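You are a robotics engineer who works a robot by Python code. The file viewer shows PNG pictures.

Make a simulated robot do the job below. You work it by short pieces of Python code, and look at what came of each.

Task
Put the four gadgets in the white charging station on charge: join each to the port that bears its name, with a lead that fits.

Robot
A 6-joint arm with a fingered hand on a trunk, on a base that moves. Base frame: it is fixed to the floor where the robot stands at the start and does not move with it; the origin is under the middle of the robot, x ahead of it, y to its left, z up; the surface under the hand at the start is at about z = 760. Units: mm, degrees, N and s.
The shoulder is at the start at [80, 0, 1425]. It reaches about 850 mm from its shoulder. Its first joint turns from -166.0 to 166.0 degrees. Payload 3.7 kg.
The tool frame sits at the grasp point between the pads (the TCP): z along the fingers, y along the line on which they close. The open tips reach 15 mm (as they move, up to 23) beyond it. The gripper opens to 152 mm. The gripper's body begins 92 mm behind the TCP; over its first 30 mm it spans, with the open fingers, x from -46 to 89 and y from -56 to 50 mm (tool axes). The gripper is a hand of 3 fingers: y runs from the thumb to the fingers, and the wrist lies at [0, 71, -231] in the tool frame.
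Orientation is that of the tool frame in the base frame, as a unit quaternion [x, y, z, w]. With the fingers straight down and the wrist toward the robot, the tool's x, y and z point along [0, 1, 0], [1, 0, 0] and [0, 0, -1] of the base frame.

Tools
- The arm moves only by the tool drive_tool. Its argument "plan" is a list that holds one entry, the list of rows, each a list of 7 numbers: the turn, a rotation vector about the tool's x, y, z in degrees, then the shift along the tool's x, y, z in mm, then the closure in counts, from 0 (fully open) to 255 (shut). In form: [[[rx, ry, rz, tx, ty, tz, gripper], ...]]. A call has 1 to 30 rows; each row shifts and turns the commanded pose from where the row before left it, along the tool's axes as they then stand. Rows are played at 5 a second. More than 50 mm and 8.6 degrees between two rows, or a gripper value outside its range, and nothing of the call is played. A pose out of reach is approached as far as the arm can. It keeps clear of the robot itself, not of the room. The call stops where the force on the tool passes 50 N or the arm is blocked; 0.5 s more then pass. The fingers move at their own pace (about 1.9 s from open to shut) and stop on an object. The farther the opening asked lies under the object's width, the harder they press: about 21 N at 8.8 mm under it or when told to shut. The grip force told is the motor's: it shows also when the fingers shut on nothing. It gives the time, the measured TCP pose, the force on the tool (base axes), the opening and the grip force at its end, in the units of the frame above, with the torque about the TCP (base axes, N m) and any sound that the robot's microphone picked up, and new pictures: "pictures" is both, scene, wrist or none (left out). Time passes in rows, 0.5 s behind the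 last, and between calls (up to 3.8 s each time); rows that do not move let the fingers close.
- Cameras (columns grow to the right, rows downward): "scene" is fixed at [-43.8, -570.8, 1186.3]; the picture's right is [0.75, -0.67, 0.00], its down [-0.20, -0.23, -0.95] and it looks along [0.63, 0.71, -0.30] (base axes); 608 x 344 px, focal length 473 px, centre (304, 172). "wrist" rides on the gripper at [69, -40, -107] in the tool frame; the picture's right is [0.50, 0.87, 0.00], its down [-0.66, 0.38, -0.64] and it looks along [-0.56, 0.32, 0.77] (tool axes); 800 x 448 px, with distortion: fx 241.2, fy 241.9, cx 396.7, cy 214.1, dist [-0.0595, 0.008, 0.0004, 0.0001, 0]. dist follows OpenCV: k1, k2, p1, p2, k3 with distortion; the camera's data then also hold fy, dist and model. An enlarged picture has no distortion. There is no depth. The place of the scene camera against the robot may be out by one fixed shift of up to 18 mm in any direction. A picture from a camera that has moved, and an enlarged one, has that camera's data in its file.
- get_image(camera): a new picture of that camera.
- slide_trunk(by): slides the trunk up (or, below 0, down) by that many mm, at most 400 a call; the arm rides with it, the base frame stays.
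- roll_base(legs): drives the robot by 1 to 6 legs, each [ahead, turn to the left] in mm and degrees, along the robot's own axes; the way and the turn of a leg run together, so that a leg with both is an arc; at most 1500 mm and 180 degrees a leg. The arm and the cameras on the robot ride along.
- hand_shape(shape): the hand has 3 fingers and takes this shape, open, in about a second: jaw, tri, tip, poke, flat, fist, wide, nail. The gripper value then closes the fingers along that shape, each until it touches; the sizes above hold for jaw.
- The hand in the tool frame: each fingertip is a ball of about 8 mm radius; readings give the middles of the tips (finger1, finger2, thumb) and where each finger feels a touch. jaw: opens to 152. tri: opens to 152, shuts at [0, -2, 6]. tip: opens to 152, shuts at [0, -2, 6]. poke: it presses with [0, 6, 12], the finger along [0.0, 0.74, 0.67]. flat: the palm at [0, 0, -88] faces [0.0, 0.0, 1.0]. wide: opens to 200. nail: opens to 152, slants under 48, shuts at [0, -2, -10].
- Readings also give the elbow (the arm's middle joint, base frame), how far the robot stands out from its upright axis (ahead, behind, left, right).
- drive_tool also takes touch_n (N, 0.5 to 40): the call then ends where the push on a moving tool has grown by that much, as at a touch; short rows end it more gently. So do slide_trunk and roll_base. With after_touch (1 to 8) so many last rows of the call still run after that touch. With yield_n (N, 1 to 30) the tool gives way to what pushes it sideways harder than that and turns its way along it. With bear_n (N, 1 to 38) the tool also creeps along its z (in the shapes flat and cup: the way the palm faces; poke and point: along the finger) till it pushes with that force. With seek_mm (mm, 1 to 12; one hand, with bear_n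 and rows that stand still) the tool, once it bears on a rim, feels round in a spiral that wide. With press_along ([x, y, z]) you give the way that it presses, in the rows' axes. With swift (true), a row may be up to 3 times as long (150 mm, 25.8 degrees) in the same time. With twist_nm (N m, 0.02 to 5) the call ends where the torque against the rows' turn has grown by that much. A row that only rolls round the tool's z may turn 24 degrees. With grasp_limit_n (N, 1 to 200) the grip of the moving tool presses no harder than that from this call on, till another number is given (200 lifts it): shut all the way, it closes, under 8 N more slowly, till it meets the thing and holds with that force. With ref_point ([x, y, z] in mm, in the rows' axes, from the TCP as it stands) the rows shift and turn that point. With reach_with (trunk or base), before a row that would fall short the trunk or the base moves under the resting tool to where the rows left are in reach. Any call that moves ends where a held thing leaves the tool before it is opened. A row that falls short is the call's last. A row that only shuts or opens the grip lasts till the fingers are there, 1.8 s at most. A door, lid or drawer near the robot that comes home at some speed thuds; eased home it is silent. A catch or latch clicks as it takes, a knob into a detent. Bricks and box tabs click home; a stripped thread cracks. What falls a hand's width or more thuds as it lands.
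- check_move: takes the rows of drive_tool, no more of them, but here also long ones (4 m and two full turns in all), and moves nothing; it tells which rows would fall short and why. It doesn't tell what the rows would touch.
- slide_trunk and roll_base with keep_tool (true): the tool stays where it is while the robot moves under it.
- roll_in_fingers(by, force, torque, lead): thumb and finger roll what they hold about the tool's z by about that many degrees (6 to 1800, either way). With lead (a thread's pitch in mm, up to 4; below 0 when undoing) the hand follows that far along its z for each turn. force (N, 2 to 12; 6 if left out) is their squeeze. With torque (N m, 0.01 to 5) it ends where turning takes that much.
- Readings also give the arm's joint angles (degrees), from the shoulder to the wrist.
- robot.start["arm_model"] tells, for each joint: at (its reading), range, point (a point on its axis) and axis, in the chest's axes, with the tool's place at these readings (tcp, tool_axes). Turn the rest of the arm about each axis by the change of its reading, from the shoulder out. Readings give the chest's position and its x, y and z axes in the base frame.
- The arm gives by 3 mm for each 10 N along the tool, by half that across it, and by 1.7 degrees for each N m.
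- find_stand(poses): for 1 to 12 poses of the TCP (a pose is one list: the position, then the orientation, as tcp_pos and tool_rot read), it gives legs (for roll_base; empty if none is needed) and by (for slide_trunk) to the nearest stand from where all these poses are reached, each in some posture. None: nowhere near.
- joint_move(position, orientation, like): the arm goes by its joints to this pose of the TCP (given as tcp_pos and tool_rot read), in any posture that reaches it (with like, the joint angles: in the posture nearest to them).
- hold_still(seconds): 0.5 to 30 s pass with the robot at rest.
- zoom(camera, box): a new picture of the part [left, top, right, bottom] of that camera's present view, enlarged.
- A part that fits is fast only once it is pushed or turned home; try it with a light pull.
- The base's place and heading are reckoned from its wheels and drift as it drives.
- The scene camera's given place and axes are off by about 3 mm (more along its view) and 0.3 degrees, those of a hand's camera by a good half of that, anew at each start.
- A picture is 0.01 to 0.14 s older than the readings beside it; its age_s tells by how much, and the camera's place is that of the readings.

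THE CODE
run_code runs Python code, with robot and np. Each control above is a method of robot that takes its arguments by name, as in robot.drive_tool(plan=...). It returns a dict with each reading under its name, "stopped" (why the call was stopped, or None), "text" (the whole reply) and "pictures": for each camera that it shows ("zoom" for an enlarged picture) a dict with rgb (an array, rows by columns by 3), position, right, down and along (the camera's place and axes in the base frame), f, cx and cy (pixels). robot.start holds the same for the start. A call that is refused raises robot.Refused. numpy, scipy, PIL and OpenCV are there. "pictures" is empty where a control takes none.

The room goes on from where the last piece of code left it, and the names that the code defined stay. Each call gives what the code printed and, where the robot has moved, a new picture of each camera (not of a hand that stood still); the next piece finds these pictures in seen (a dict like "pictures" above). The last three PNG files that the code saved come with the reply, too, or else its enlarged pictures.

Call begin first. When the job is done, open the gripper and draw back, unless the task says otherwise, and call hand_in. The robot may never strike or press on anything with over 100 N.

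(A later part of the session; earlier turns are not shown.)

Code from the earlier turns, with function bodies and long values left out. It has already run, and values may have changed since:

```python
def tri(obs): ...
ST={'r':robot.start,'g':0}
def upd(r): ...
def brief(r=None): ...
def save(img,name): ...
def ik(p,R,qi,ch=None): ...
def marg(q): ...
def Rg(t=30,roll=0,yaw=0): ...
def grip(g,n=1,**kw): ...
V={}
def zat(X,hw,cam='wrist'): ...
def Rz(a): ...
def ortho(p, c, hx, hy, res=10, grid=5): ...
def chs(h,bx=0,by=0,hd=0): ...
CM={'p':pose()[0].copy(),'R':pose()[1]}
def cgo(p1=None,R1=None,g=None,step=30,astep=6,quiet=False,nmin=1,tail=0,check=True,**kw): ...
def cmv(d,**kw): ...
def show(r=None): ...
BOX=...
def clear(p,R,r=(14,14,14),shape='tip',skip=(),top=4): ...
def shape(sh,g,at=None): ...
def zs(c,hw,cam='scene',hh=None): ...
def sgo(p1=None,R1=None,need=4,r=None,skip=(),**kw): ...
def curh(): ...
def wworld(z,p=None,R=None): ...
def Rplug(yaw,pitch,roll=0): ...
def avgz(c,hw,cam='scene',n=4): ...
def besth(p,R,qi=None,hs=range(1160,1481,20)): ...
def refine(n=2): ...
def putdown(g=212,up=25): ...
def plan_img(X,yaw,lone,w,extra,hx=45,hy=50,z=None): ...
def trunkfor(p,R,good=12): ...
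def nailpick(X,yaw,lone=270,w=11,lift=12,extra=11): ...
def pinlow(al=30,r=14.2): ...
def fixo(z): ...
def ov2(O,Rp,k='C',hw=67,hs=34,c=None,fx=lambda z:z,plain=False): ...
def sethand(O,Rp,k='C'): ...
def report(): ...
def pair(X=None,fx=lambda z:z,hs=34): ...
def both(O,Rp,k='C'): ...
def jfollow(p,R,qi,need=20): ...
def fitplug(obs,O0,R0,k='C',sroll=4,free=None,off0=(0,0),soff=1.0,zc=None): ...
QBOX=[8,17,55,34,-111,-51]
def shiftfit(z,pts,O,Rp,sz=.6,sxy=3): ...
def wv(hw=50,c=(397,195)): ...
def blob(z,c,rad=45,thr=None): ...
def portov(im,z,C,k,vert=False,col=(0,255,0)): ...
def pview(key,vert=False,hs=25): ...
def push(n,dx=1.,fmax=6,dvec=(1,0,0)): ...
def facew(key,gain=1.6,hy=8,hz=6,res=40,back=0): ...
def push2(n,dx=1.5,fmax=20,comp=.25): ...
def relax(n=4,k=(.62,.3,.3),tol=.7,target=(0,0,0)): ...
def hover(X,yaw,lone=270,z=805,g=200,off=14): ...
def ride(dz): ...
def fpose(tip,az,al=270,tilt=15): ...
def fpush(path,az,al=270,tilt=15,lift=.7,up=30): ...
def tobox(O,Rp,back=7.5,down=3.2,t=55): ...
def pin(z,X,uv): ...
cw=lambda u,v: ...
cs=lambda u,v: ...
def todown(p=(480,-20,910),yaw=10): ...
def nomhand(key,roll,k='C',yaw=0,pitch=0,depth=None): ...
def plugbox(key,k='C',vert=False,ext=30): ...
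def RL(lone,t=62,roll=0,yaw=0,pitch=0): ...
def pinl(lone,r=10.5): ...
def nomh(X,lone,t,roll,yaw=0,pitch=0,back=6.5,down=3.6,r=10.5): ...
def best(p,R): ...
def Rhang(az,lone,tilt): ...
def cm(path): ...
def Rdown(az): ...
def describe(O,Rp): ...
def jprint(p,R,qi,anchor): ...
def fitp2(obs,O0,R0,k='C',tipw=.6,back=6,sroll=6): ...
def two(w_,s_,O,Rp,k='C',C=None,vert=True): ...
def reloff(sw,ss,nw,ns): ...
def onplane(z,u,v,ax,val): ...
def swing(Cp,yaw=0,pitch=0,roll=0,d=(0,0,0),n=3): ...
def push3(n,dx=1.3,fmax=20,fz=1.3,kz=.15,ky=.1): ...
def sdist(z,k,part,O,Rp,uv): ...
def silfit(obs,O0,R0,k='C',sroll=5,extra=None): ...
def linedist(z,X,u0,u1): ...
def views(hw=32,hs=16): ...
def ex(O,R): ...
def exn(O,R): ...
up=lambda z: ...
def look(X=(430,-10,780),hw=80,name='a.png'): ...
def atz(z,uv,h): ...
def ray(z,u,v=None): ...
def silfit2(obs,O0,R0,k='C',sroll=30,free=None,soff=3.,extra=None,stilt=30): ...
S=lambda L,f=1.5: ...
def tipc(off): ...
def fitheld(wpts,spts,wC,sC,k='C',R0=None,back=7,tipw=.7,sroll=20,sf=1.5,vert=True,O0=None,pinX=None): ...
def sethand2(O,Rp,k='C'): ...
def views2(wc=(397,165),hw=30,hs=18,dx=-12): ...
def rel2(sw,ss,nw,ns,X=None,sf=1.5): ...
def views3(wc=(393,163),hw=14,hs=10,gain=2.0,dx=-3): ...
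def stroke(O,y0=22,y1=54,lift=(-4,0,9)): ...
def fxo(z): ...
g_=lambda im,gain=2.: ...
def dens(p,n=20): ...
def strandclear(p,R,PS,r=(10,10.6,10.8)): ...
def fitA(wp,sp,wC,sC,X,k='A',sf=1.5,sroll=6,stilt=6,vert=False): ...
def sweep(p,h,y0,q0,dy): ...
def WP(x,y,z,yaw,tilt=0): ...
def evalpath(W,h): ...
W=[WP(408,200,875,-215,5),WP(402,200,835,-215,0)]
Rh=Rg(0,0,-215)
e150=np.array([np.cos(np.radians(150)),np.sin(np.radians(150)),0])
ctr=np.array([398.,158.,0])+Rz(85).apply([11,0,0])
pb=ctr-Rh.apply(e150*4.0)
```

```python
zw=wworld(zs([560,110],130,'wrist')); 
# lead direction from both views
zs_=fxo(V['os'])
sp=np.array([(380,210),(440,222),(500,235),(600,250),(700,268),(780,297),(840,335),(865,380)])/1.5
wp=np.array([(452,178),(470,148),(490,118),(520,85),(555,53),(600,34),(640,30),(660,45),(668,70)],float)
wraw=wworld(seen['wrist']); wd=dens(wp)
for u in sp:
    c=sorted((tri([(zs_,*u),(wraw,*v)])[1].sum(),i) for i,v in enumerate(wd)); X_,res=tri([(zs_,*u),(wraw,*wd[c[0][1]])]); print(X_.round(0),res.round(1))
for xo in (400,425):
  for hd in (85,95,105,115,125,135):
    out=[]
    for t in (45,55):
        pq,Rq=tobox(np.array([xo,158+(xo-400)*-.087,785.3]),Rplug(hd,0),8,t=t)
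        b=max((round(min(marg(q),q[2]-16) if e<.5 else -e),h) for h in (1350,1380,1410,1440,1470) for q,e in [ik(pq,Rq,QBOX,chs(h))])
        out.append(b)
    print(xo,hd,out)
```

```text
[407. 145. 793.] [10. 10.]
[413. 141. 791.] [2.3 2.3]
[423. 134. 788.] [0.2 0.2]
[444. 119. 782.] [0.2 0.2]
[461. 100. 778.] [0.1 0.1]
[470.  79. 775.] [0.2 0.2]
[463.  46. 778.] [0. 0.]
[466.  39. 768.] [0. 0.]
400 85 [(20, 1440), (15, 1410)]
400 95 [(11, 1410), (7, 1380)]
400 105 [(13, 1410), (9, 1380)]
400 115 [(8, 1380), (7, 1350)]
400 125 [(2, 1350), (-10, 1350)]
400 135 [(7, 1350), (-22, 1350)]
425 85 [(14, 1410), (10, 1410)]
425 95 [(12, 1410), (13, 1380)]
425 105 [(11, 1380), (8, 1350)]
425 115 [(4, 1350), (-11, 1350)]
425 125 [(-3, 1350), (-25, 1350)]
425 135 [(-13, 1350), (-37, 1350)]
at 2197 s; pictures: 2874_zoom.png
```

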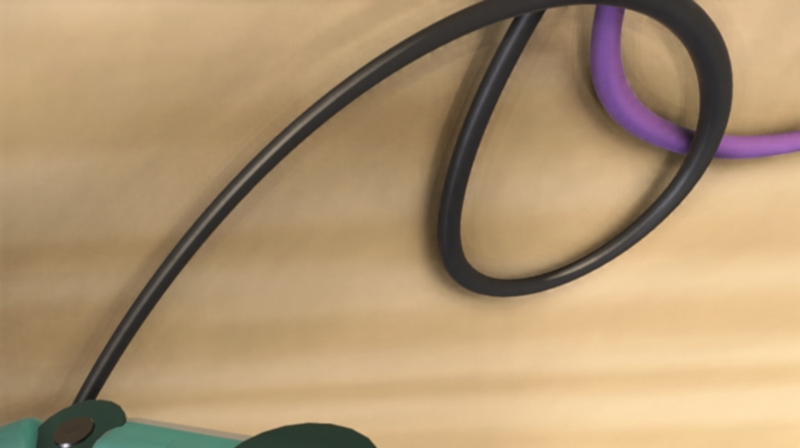

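```python
def nailpose(O,hd,z):
    Rh=Rg(0,0,hd+60-360); c=np.array([O[0],O[1],0])+Rz(hd).apply([11,0,0]); p=c-Rh.apply(e150*4.0); p[2]=z; return p,Rh
p,R=nailpose((425,105),100,792); print(evalpath([(p,R),nailpose((428,156),105,790)],curh()))
r=sgo(p,R,step=8,astep=4,need=3); show(); look((440,100,790),70,'b.png')
p,R=nailpose((428,156),105,790); r=sgo(p,R,step=6,astep=4,need=3,tail=2); show()
look((440,110,790),70)
```

```text
([(np.float64(45.0), np.float64(0.0)), (np.float64(38.0), np.float64(0.0))], array([-17.,  14.,  54.,  43., -53., 100.]))
z [427.9, 117.1, 791.8] F [-0.7, 0.3, -1.1] w 12.1 gf 5.5 tips [[11.1, 5.4, -10.5], [-12.9, 7.3, -9.6], [0.1, -13.5, -9.8]] touch [[3.4, 9.5, -7.3], [-7.5, 5.1, -9.0], [-3.3, -8.5, -9.8]] 
z [429.4, 167.7, 790.6] F [-0.3, 0.05, 0.28] w 12.1 gf 5.4 tips [[11.1, 5.4, -10.5], [-12.9, 7.3, -9.6], [0.1, -13.5, -9.8]] touch [[3.5, 8.9, -6.9], [-7.8, 5.5, -8.8], [-2.4, -7.6, -8.5]]
at 2201 s; pictures: scene, wrist, b.png, a.png
```

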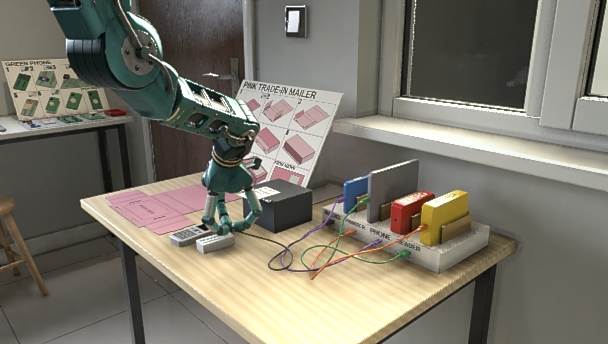

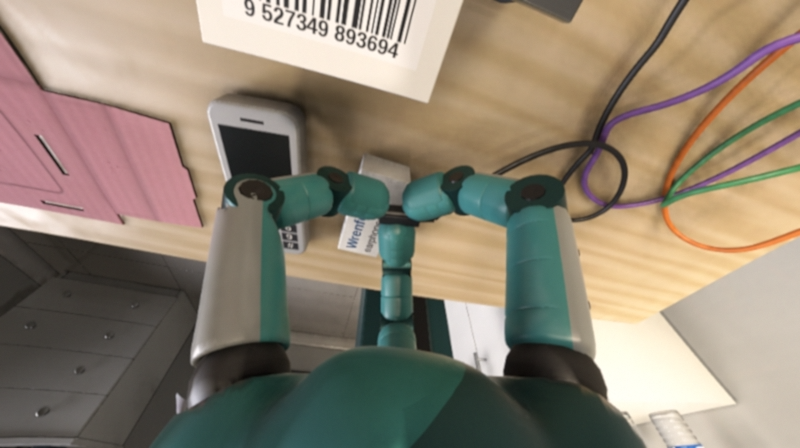

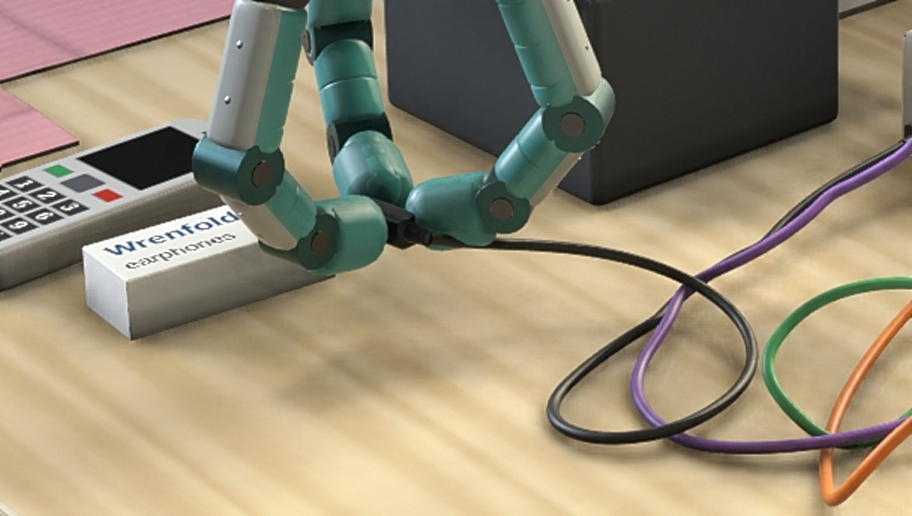

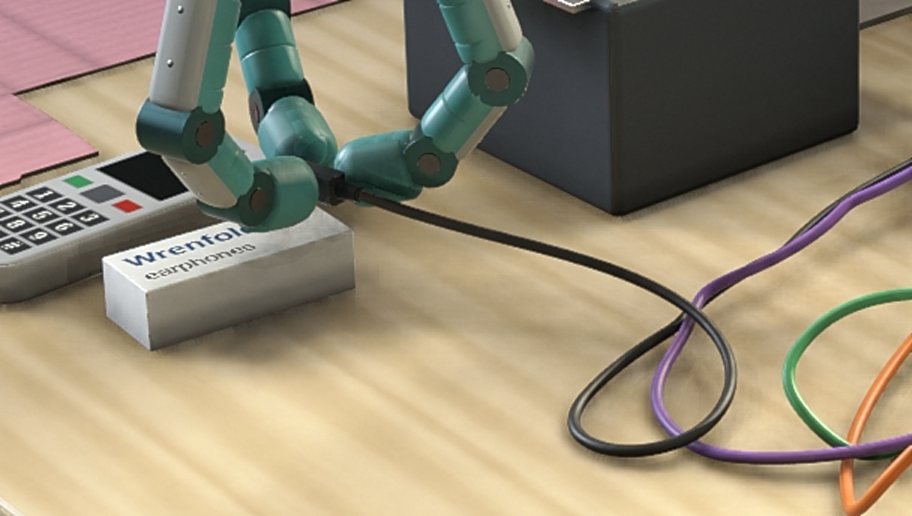

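```python
zs_=fxo(V['os'])
sp=np.array([(365,197),(440,222),(520,243),(600,266),(660,288),(700,320)])/1.5
wp=np.array([(470,190),(498,172),(525,158),(560,145),(595,143),(618,152),(626,170)],float)
wraw=wworld(seen['wrist']); wd=dens(wp)
for u in sp:
    c=sorted((tri([(zs_,*u),(wraw,*v)])[1].sum(),i) for i,v in enumerate(wd)); X_,res=tri([(zs_,*u),(wraw,*wd[c[0][1]])]); print(X_.round(0),res.round(1))
V['w']=wworld(zs([405,205],80,'wrist')); save(g_(V['w']['rgb'],1.4),'b.png')
save(ortho(V['w'],[425,165,780.3],35,40,res=10),'c.png')
look((428,160,790),30)
for hd in (100,105,110):
  for t in (45,50,55):
    pq,Rq=tobox(np.array([428,156,785.3]),Rplug(hd,0),8,t=t)
    print(hd,t,[(h,q.round().tolist(),round(e)) for h in (1350,1380) for q,e in [ik(pq,Rq,QBOX,chs(h))]])
```

```text
[439. 140. 796.] [10.9 10.9]
[446. 131. 789.] [0.2 0.2]
[463. 113. 783.] [0. 0.]
[477.  92. 778.] [0.1 0.1]
[484.  72. 776.] [0.2 0.2]
[484.  53. 773.] [0.1 0.1]
100 45 [(1350, [-3.0, 27.0, 51.0, 16.0, -115.0, -49.0], 3), (1380, [-3.0, 30.0, 39.0, 15.0, -106.0, -51.0], 0)]
100 50 [(1350, [-1.0, 28.0, 47.0, 18.0, -113.0, -53.0], 0), (1380, [-1.0, 34.0, 28.0, 17.0, -101.0, -57.0], 0)]
100 55 [(1350, [1.0, 31.0, 38.0, 20.0, -110.0, -58.0], 0), (1380, [1.0, 40.0, 13.0, 19.0, -94.0, -64.0], 6)]
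105 45 [(1350, [-4.0, 30.0, 47.0, 13.0, -115.0, -53.0], 0), (1380, [-4.0, 35.0, 30.0, 12.0, -103.0, -56.0], 0)]
105 50 [(1350, [-2.0, 32.0, 39.0, 15.0, -111.0, -58.0], 0), (1380, [-2.0, 41.0, 13.0, 14.0, -95.0, -62.0], 4)]
105 55 [(1350, [-0.0, 38.0, 25.0, 17.0, -105.0, -64.0], 0), (1380, [-0.0, 41.0, 13.0, 17.0, -95.0, -66.0], 13)]
110 45 [(1350, [-5.0, 33.0, 41.0, 10.0, -113.0, -58.0], 0), (1380, [-5.0, 43.0, 13.0, 9.0, -95.0, -61.0], 2)]
110 50 [(1350, [-3.0, 37.0, 29.0, 12.0, -108.0, -63.0], 0), (1380, [-3.0, 42.0, 13.0, 12.0, -95.0, -65.0], 11)]
110 55 [(1350, [-1.0, 44.0, 13.0, 14.0, -100.0, -69.0], 5), (1380, [-1.0, 41.0, 13.0, 14.0, -96.0, -68.0], 21)]
at 2201 s; pictures: b.png, c.png, a.png
```

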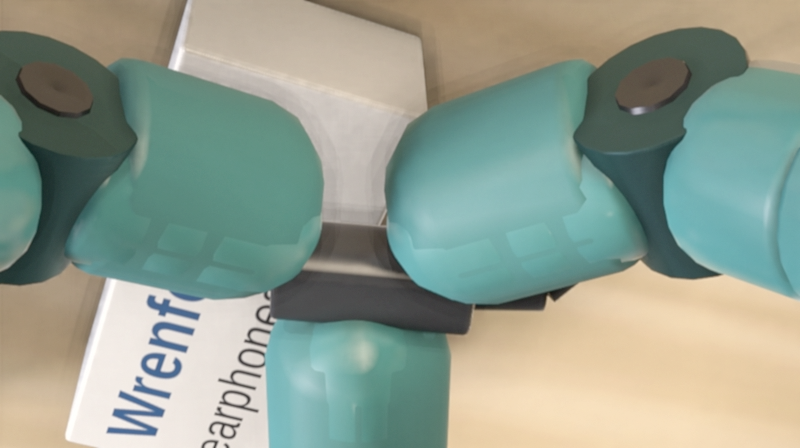

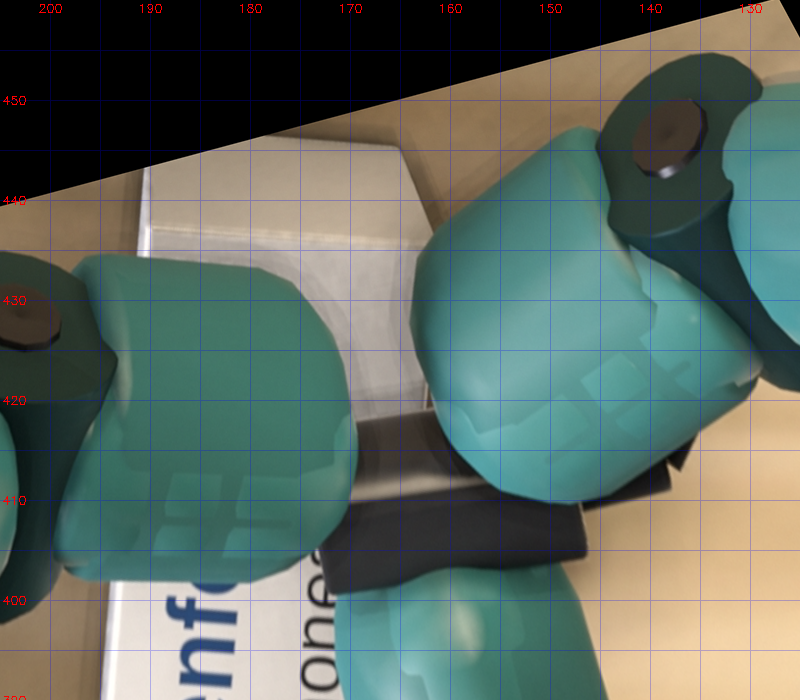

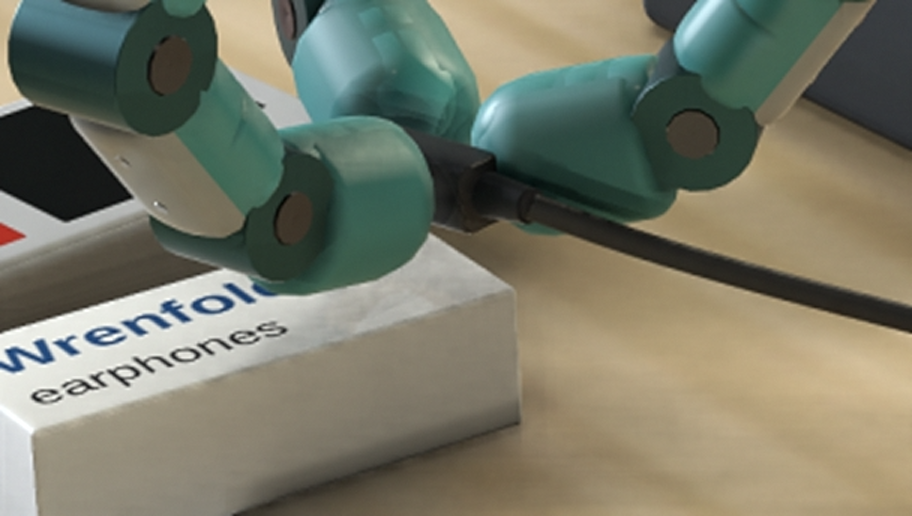

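```python
p,R=nailpose((428,160.5),106,786)
r=cgo(p+[-7,8,2],R,step=4,quiet=True); r=cgo(p,R,step=3,quiet=True,tail=2); show()
r=cmv([0,0,-10],step=1,touch_n=1.5,quiet=True); show()
V['w']=wworld(zs([405,205],80,'wrist')); save(g_(V['w']['rgb'],1.4),'b.png')
look((428,160,785),30)
```

```text
z [428.9, 172.1, 786.3] F [0.15, -0.01, -0.62] w 12.0 gf 5.2 tips [[11.3, 5.3, -10.3], [-12.9, 7.3, -9.6], [0.1, -13.5, -9.8]] touch [[4.3, 9.4, -7.7], [-7.1, 5.2, -9.4], [-3.0, -8.1, -8.5]] 
z [429.5, 172.2, 778.5] F [-0.2, -0.5, 0.8] w 12.1 gf 4.8 tips [[11.3, 5.3, -10.3], [-12.9, 7.3, -9.6], [0.1, -13.5, -9.8]] touch [[4.7, 8.7, -8.9], [-7.0, 5.4, -9.6], [-3.0, -7.6, -9.1]] stopped in row 10: the force on the tool changed by as much as was asked; the commanded pose now lies on the row's line, as far along as the tool got
at 2206 s; pictures: scene, wrist, b.png, a.png
```

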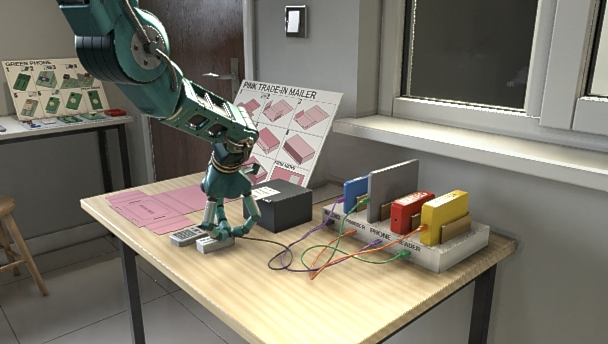

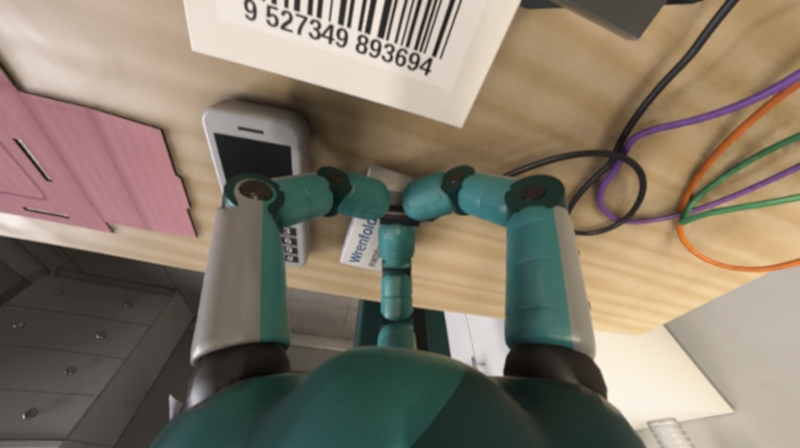

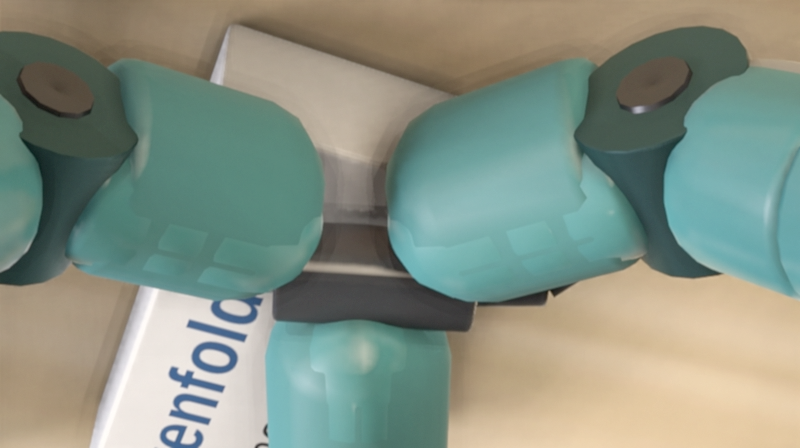

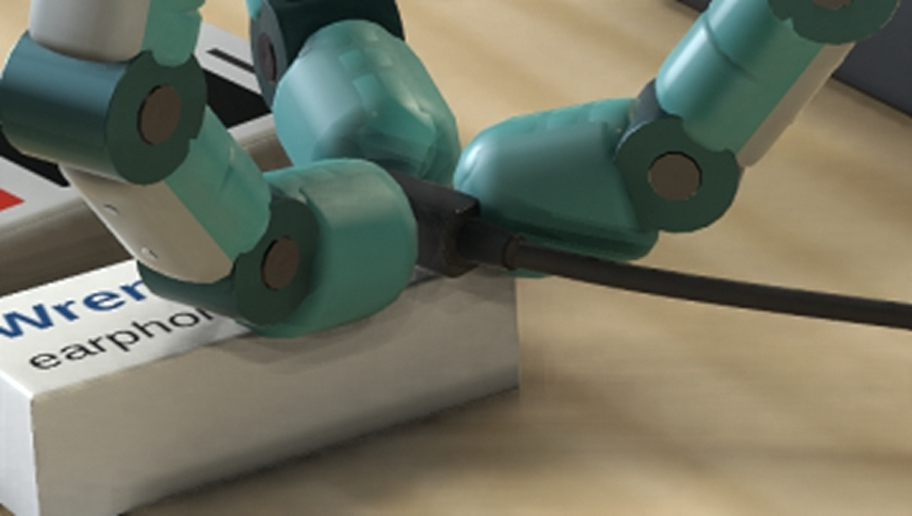

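```python
ims=[]
for g in (236,229,222):
    r=grip(g,3); show(); ims.append(g_(zs([405,205],60,'wrist')['rgb'],1.4))
save(np.vstack(ims[1:]),'b.png')
look((428,160,785),30)
```

```text
z [429.7, 172.3, 778.8] F [-0.07, 0.0, 1.23] w 11.7 gf 0.0 tips [[10.6, 6.5, -9.7], [-13.8, 7.7, -10.0], [0.1, -13.5, -9.8]] touch [[5.5, 9.1, -9.0], [-8.5, 6.6, -7.0], [-3.2, -8.2, -9.2]] 
z [429.3, 172.2, 778.3] F [0.13, -0.21, 0.65] w 16.8 gf 0.0 tips [[12.4, 8.1, -11.0], [-13.8, 7.7, -10.0], [-0.3, -15.8, -11.1]] touch [None, [-6.8, 3.7, -8.6], None] 
z [429.6, 172.3, 778.5] F [0.04, -0.03, 0.35] w 19.7 gf 0.1 tips [[15.8, 9.3, -10.3], [-15.7, 8.6, -9.3], [0.0, -17.8, -10.0]] touch [None, [-15.7, 9.0, -1.7], [-0.7, -18.5, -2.4]]
at 2209 s; pictures: scene, wrist, b.png, a.png
```

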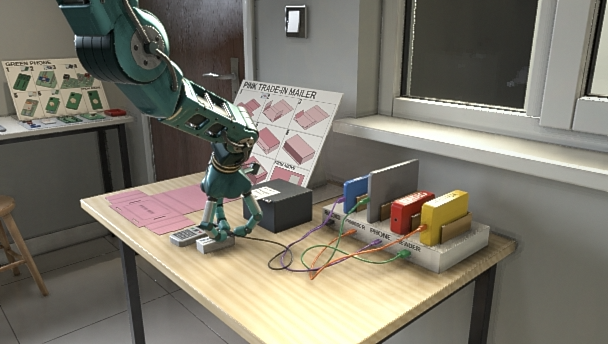

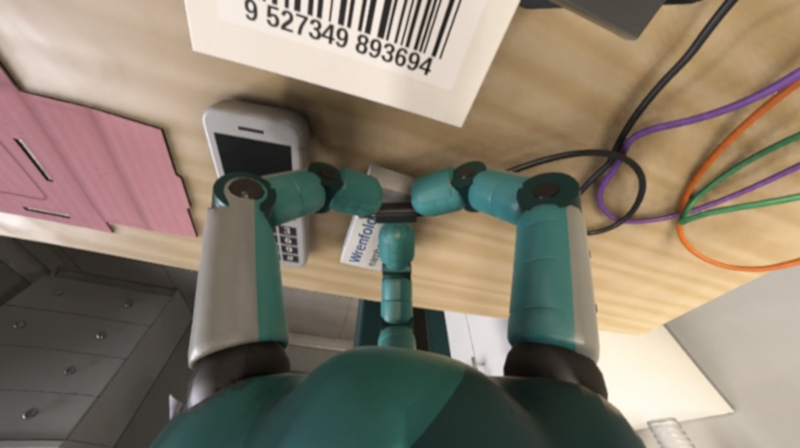

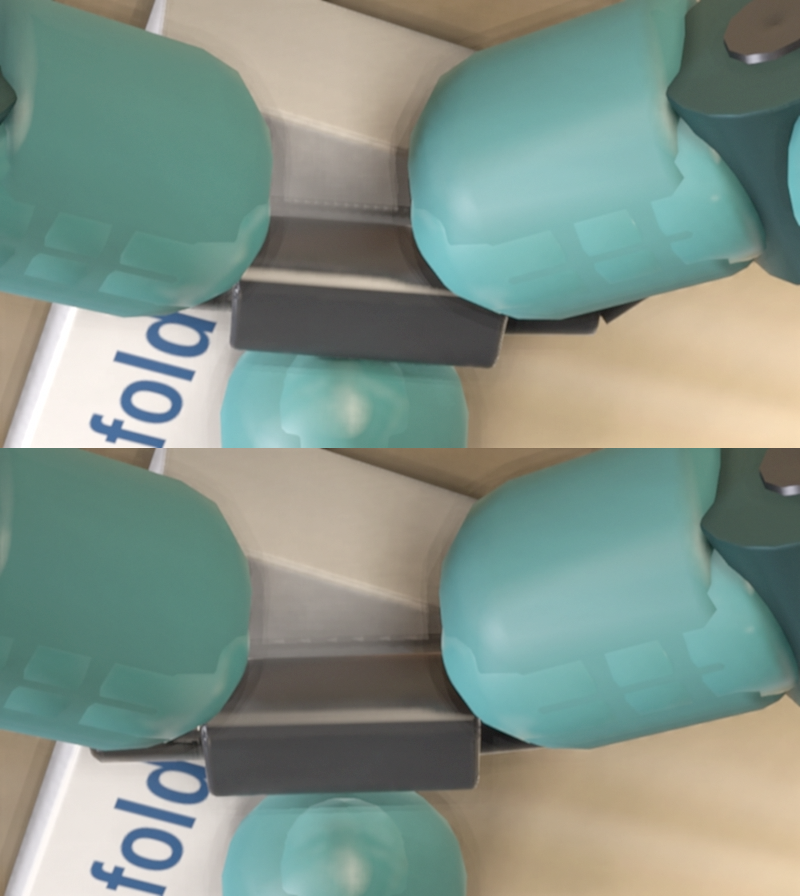

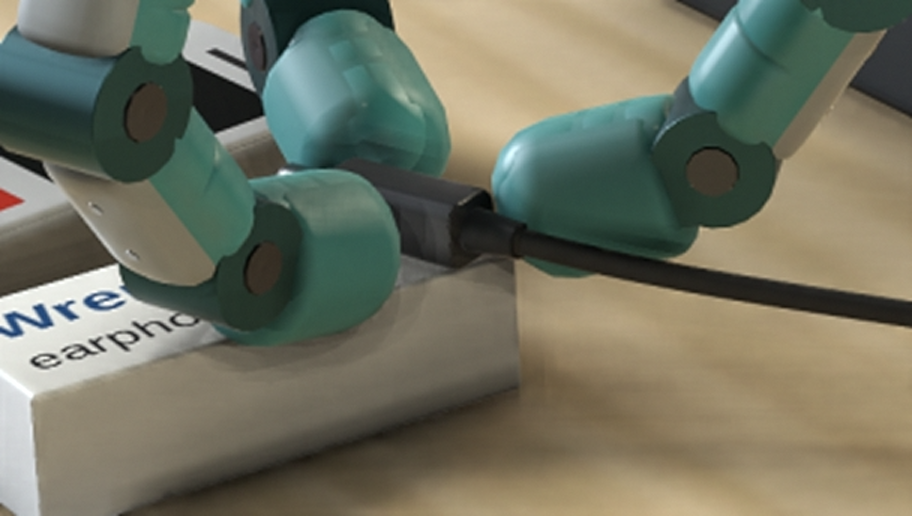

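```python
ims=[]
cmv([0,0,1],quiet=True)
r=grip(215,3); show(); ims.append(g_(zs([405,205],60,'wrist')['rgb'],1.4))
r=upd(robot.hold_still(seconds=4)); ims.append(g_(zs([405,205],60,'wrist')['rgb'],1.4))
save(np.vstack(ims),'b.png')
look((428,160,785),30)
```

```text
z [428.8, 171.7, 779.8] F [-0.11, -0.28, 0.38] w 23.7 gf 0.0 tips [[17.1, 10.5, -9.6], [-18.0, 10.6, -9.7], [-0.8, -20.5, -10.4]] touch None
at 2214 s; pictures: scene, wrist, b.png, a.png
```

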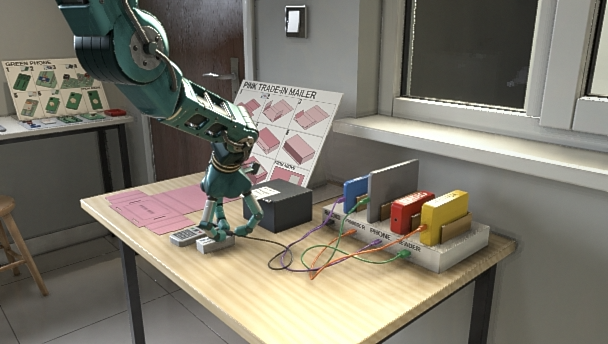

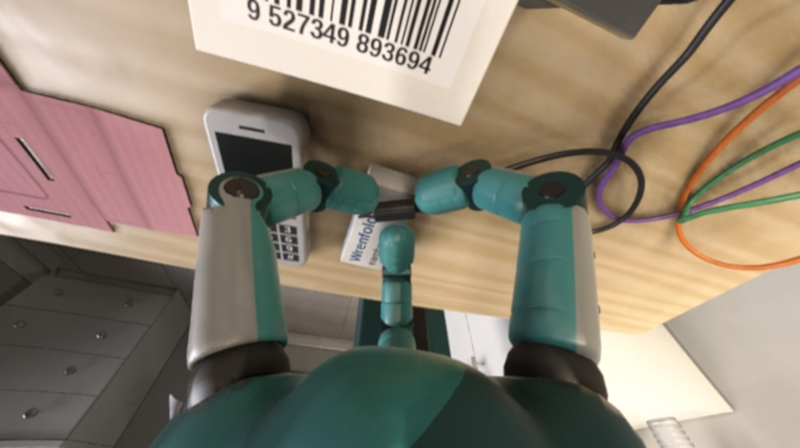

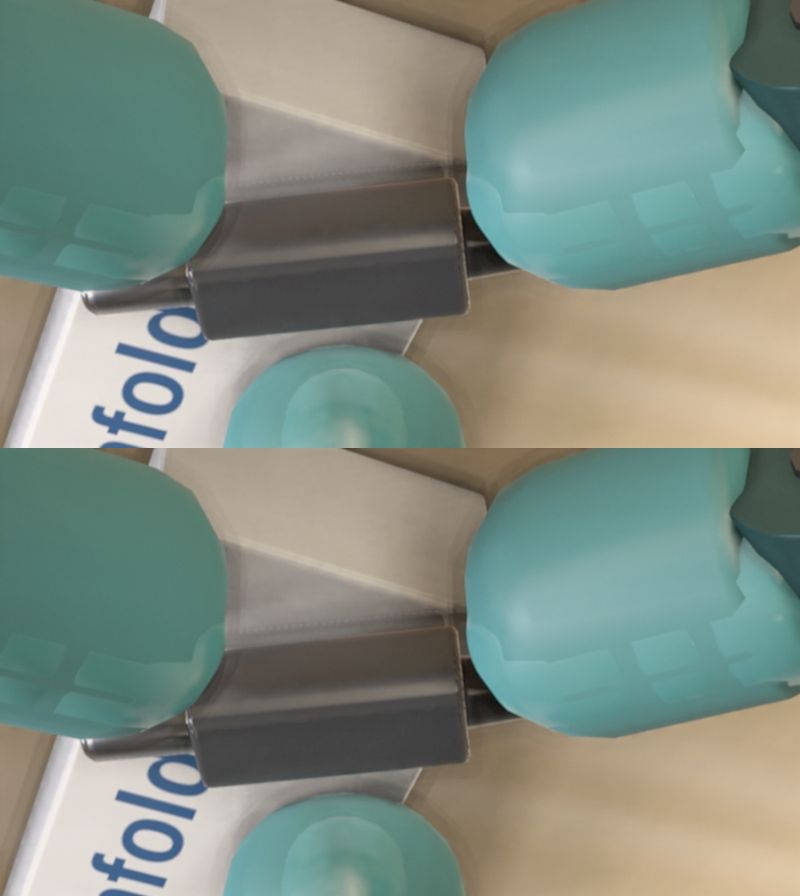

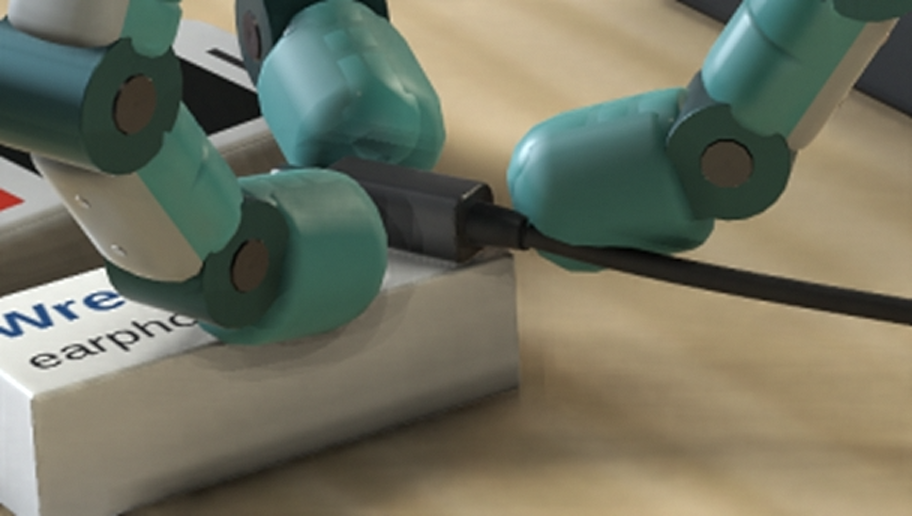

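```python
ims=[]
r=grip(208,3); show(); ims.append(g_(zs([405,205],60,'wrist')['rgb'],1.4))
save(np.vstack(ims),'b.png')
look((428,160,785),30)
```

```text
z [428.6, 171.7, 779.6] F [0.05, 0.2, -0.23] w 27.2 gf 0.1 tips [[19.4, 11.1, -9.9], [-18.3, 11.2, -10.5], [0.2, -21.6, -10.1]] touch None
at 2215 s; pictures: scene, wrist, b.png, a.png
```

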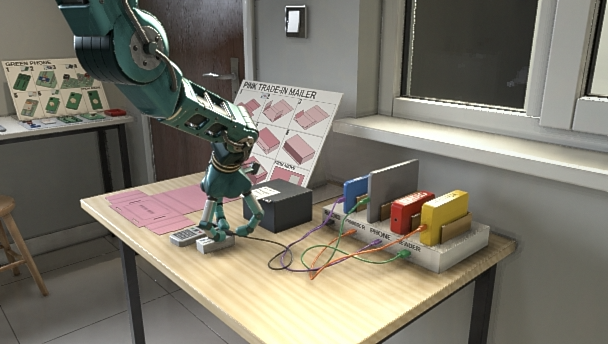

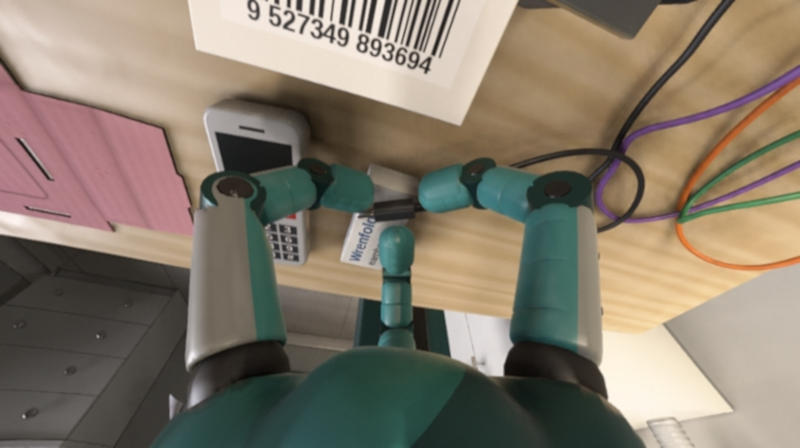

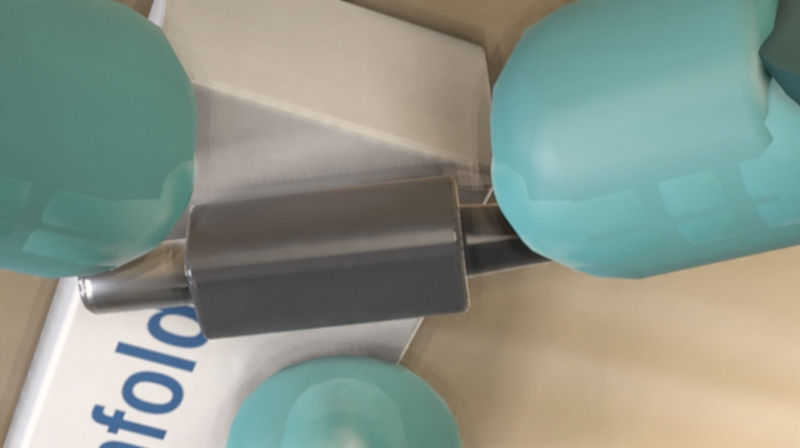

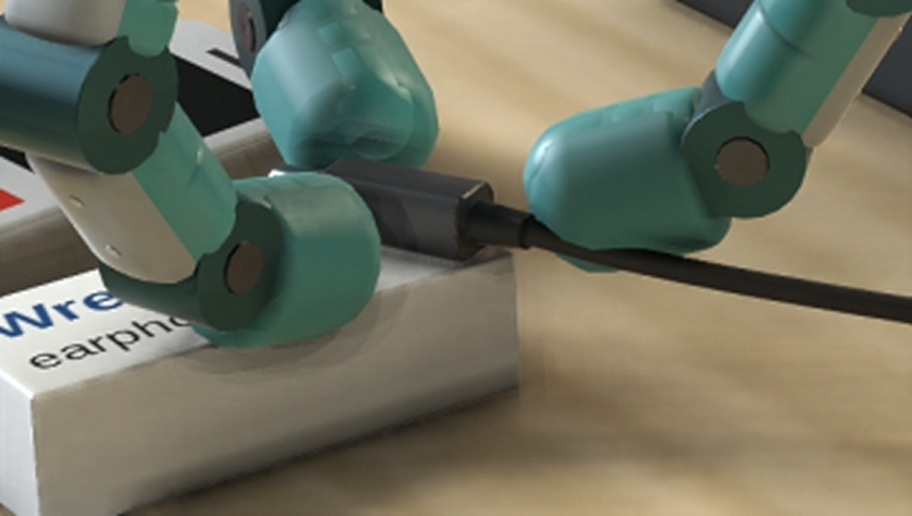

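```python
r=cmv([1.5,0,3],step=1,quiet=True); r=cmv([1,0,14],step=3,quiet=True,tail=2)
look((428,160,785),30,'c.png'); a0=V['os']['rgb'].copy()
r=upd(robot.hold_still(seconds=10))
look((428,160,785),30); a1=V['os']['rgb']
print(np.abs(a0.astype(float)-a1).mean())
V['w']=wworld(zat([428,168,785],80)); save(g_(V['w']['rgb'],1.4),'b.png')
```

```text
1.0569585755813953
at 2227 s; pictures: scene, wrist, c.png, a.png, b.png
```

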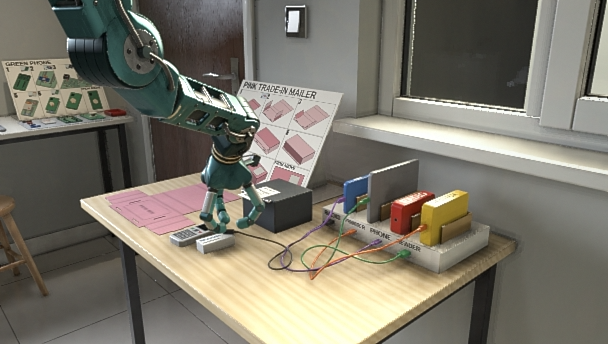

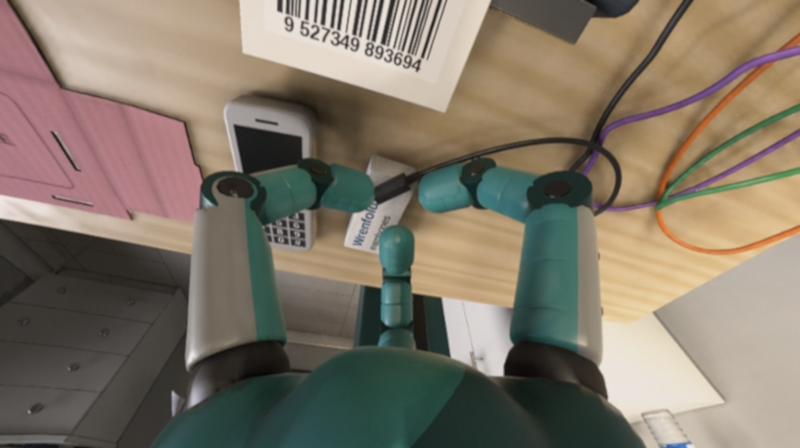

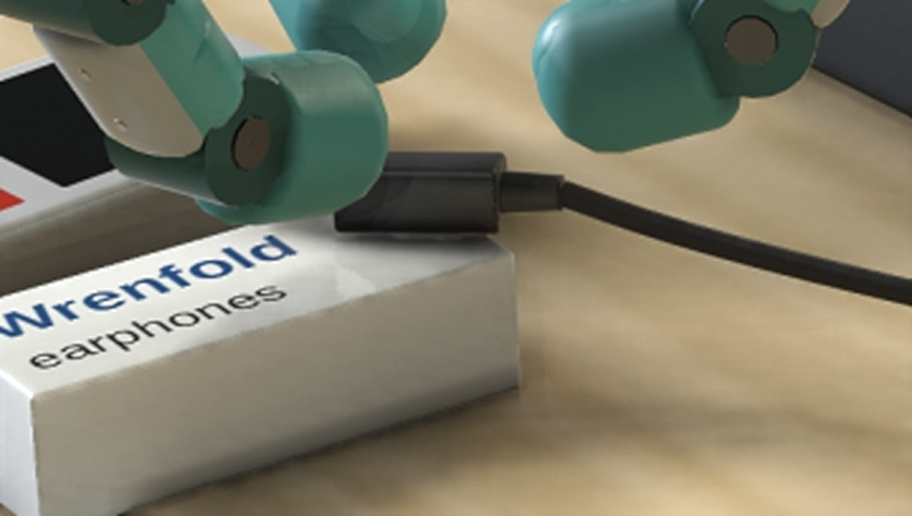

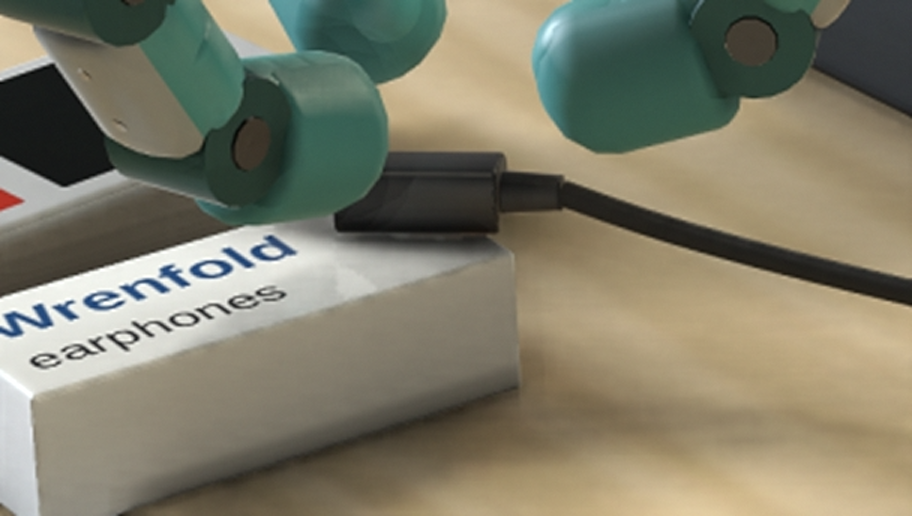

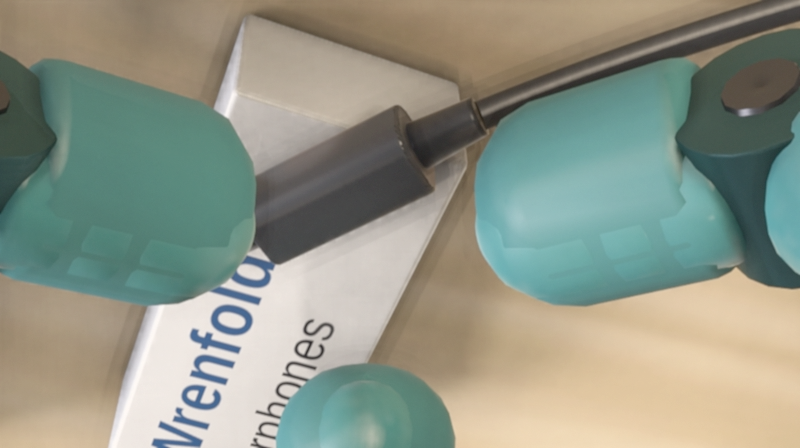

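```python
w_=V['w']; s_=fxo(V['os'])
obs=[(w_,0,uv) for uv in [(260,176),(330,138),(398,105),(433,190),(360,224),(280,263)]]+[(w_,2,uv) for uv in [(470,99),(487,131)]]
obs+=[(s_,0,(uv[0]/1.5,uv[1]/1.5)) for uv in [(400,152),(502,153),(497,233),(420,232),(336,228)]]+[(s_,2,(uv[0]/1.5,uv[1]/1.5)) for uv in [(562,177),(562,210)]]
ex=lambda O,R:[(O[2]-785.3)/.3,R.apply([1,0,0])[2]*22/.3]
Ob,Rb=silfit2(obs,np.array([434,168,785.3]),Rplug(135,0),'B',free=s_,soff=3,extra=ex,sroll=3); print(Rb.as_euler('ZYX',degrees=True))
two(w_,V['os2'],Ob,Rb,'B')
res=[]
for hd in (115,122,129,136):
  for t in (35,45,55):
    for ro in (0,10,20):
        pq,Rq=tobox(Ob,Rplug(hd,0,-ro),8,t=t)
        b=max((round(min(marg(q),q[2]-14) if e<.5 else -e,1),h) for h in range(1260,1420,15) for q,e in [ik(pq,Rq,[-3,35,35,10,-108,-65],chs(h))])
        res.append((hd,t,ro,float(b[0]),b[1],clear(pq,Rq,(16,16,16),skip=('ear',),top=1)[0]))
for r_ in res: print(r_)
```

```text
res [-0.35 -0.04  0.27  0.17 -0.29 -0.13 -0.12 -0.38 -0.24 -0.09  0.13  0.02 -0.31 -0.16 -0.2   0.04  0.  ] off [-0.2   0.13]
O [438.1 168.5 785.1] axis [-0.72  0.69  0.01] wide az -133.8
[136.12  -0.45  10.11]
(115, 35, 0, 8.4, 1380, (9.8, 'table', 'f20'))
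(115, 35, 10, 19.9, 1410, (7.5, 'table', 'th0'))
(115, 35, 20, 21.8, 1410, (5.4, 'table', 'th0'))
(115, 45, 0, 3.9, 1335, (9.7, 'table', 'f20'))
(115, 45, 10, 16.5, 1380, (7.4, 'table', 'th0'))
(115, 45, 20, 25.5, 1410, (4.5, 'table', 'th1'))
(115, 55, 0, 4.0, 1305, (9.7, 'table', 'f20'))
(115, 55, 10, 9.1, 1335, (6.0, 'table', 'th1'))
(115, 55, 20, 19.0, 1365, (0.9, 'table', 'th1'))
(122, 35, 0, 10.2, 1365, (9.8, 'table', 'f20'))
(122, 35, 10, 17.2, 1395, (7.5, 'table', 'th0'))
(122, 35, 20, 23.3, 1410, (5.4, 'table', 'th0'))
(122, 45, 0, 3.2, 1320, (9.7, 'table', 'f20'))
(122, 45, 10, 14.9, 1365, (7.4, 'table', 'th0'))
(122, 45, 20, 24.3, 1395, (4.5, 'table', 'th1'))
(122, 55, 0, -2.3, 1290, (8.9, 'box', 'f22'))
(122, 55, 10, 9.0, 1320, (6.0, 'table', 'th1'))
(122, 55, 20, 17.7, 1350, (0.9, 'table', 'th1'))
(129, 35, 0, 10.3, 1350, (8.6, 'box', 'f22'))
(129, 35, 10, 17.7, 1395, (7.5, 'table', 'th0'))
(129, 35, 20, 25.4, 1410, (5.4, 'table', 'th0'))
(129, 45, 0, 3.0, 1305, (4.6, 'box', 'f22'))
(129, 45, 10, 13.7, 1350, (7.4, 'table', 'th0'))
(129, 45, 20, 22.6, 1380, (4.5, 'table', 'th1'))
(129, 55, 0, -2.6, 1260, (2.6, 'box', 'f22'))
(129, 55, 10, 6.8, 1305, (6.0, 'table', 'th1'))
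(129, 55, 20, 14.9, 1335, (0.9, 'table', 'th1'))
(136, 35, 0, 7.8, 1335, (3.0, 'label', 'f22'))
(136, 35, 10, 18.7, 1380, (3.7, 'label', 'f22'))
(136, 35, 20, 24.7, 1410, (3.7, 'label', 'f22'))
(136, 45, 0, 3.1, 1290, (-2.4, 'box', 'f22'))
(136, 45, 10, 12.8, 1335, (5.1, 'box', 'f22'))
(136, 45, 20, 21.0, 1365, (4.5, 'table', 'th1'))
(136, 55, 0, -9.3, 1260, (-4.8, 'box', 'f22'))
(136, 55, 10, 3.2, 1275, (0.3, 'box', 'f22'))
(136, 55, 20, 10.4, 1305, (0.9, 'table', 'th1'))
at 2227 s; pictures: a.png
```

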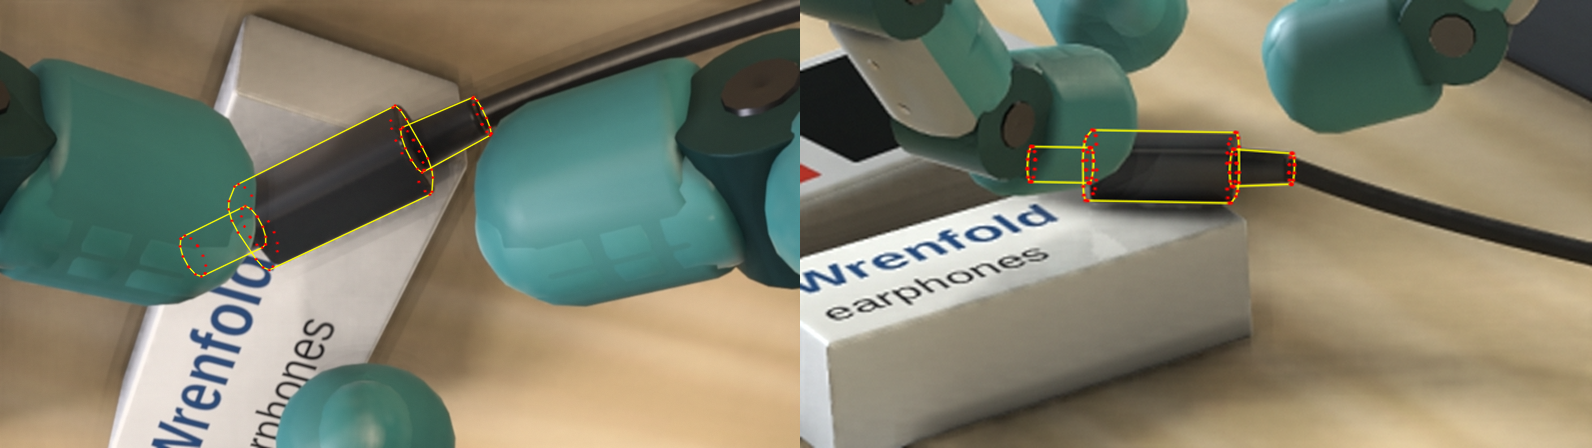

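```python
BOX['ear']=([367,161.5,760],[436.5,192,780.3])
for hd,t in ((125,52),(128,50),(122,54)):
    pq,Rq=tobox(Ob,Rplug(hd,0,-10),7.5,down=-2,t=t)
    print(hd,t,pq.round(1),[(h,round(min(marg(q),q[2]-14)),round(e)) for h in (1300,1315,1330,1345,1360) for q,e in [ik(pq,Rq,[-3,35,35,10,-108,-65],chs(h))]])
    print('   ',[clear(pq+[0,0,dz],Rq,(16,16,16),skip=('ear','table'),top=1)[0] for dz in (0,15,30,50,70,90)])
r=sgo(CM['p']+[-15,-15,60],step=15); r=sgo([410,130,930],step=25); shape('tip',226); brief(ST['r'])
```

```text
125 52 [441.4 160.9 794.3] [(1300, 0, 4), (1315, 3, 0), (1330, 9, 0), (1345, -1, 1), (1360, -1, 8)]
    [(11.3, 'box', 'f22'), (11.3, 'box', 'f22'), (2.5, 'label', 'f21'), (1.9, 'label', 'f21'), (7.6, 'label', 'f21'), (24.0, 'label', 'f21')]
128 50 [441.6 161.3 794.4] [(1300, 0, 5), (1315, 3, 0), (1330, 8, 0), (1345, -1, 0), (1360, -1, 7)]
    [(10.2, 'box', 'f22'), (8.4, 'label', 'f21'), (-0.2, 'label', 'f21'), (-0.6, 'label', 'f21'), (7.4, 'label', 'f21'), (24.3, 'label', 'f21')]
122 54 [441.2 160.6 794.3] [(1300, 0, 4), (1315, 3, 0), (1330, 9, 0), (1345, -1, 2), (1360, -1, 9)]
    [(13.0, 'box', 'f22'), (13.0, 'box', 'f22'), (5.3, 'label', 'f21'), (4.4, 'label', 'f21'), (8.2, 'label', 'f21'), (23.9, 'label', 'f21')]
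t 2234.6 stop: None | p [408.8 129.5 930.8] | F [0.1, -0.2, -0.2] T [-0.01, 0.0, -0.02] | w 15.3 gf 0.1 | q [-11.1, 3.5, 0.0, 99.6, 35.8, -85.2, 117.5]
    {'mean force': [-0.02, 0.1, 0.06], 'fingertips': [[14.3, 8.2, 6.0], [-13.5, 8.6, 5.4], [-0.9, -17.1, 6.4]], "joints allow a turn about the tool's z of": [40.0, -50.0]}
at 2235 s; pictures: scene, wrist
```

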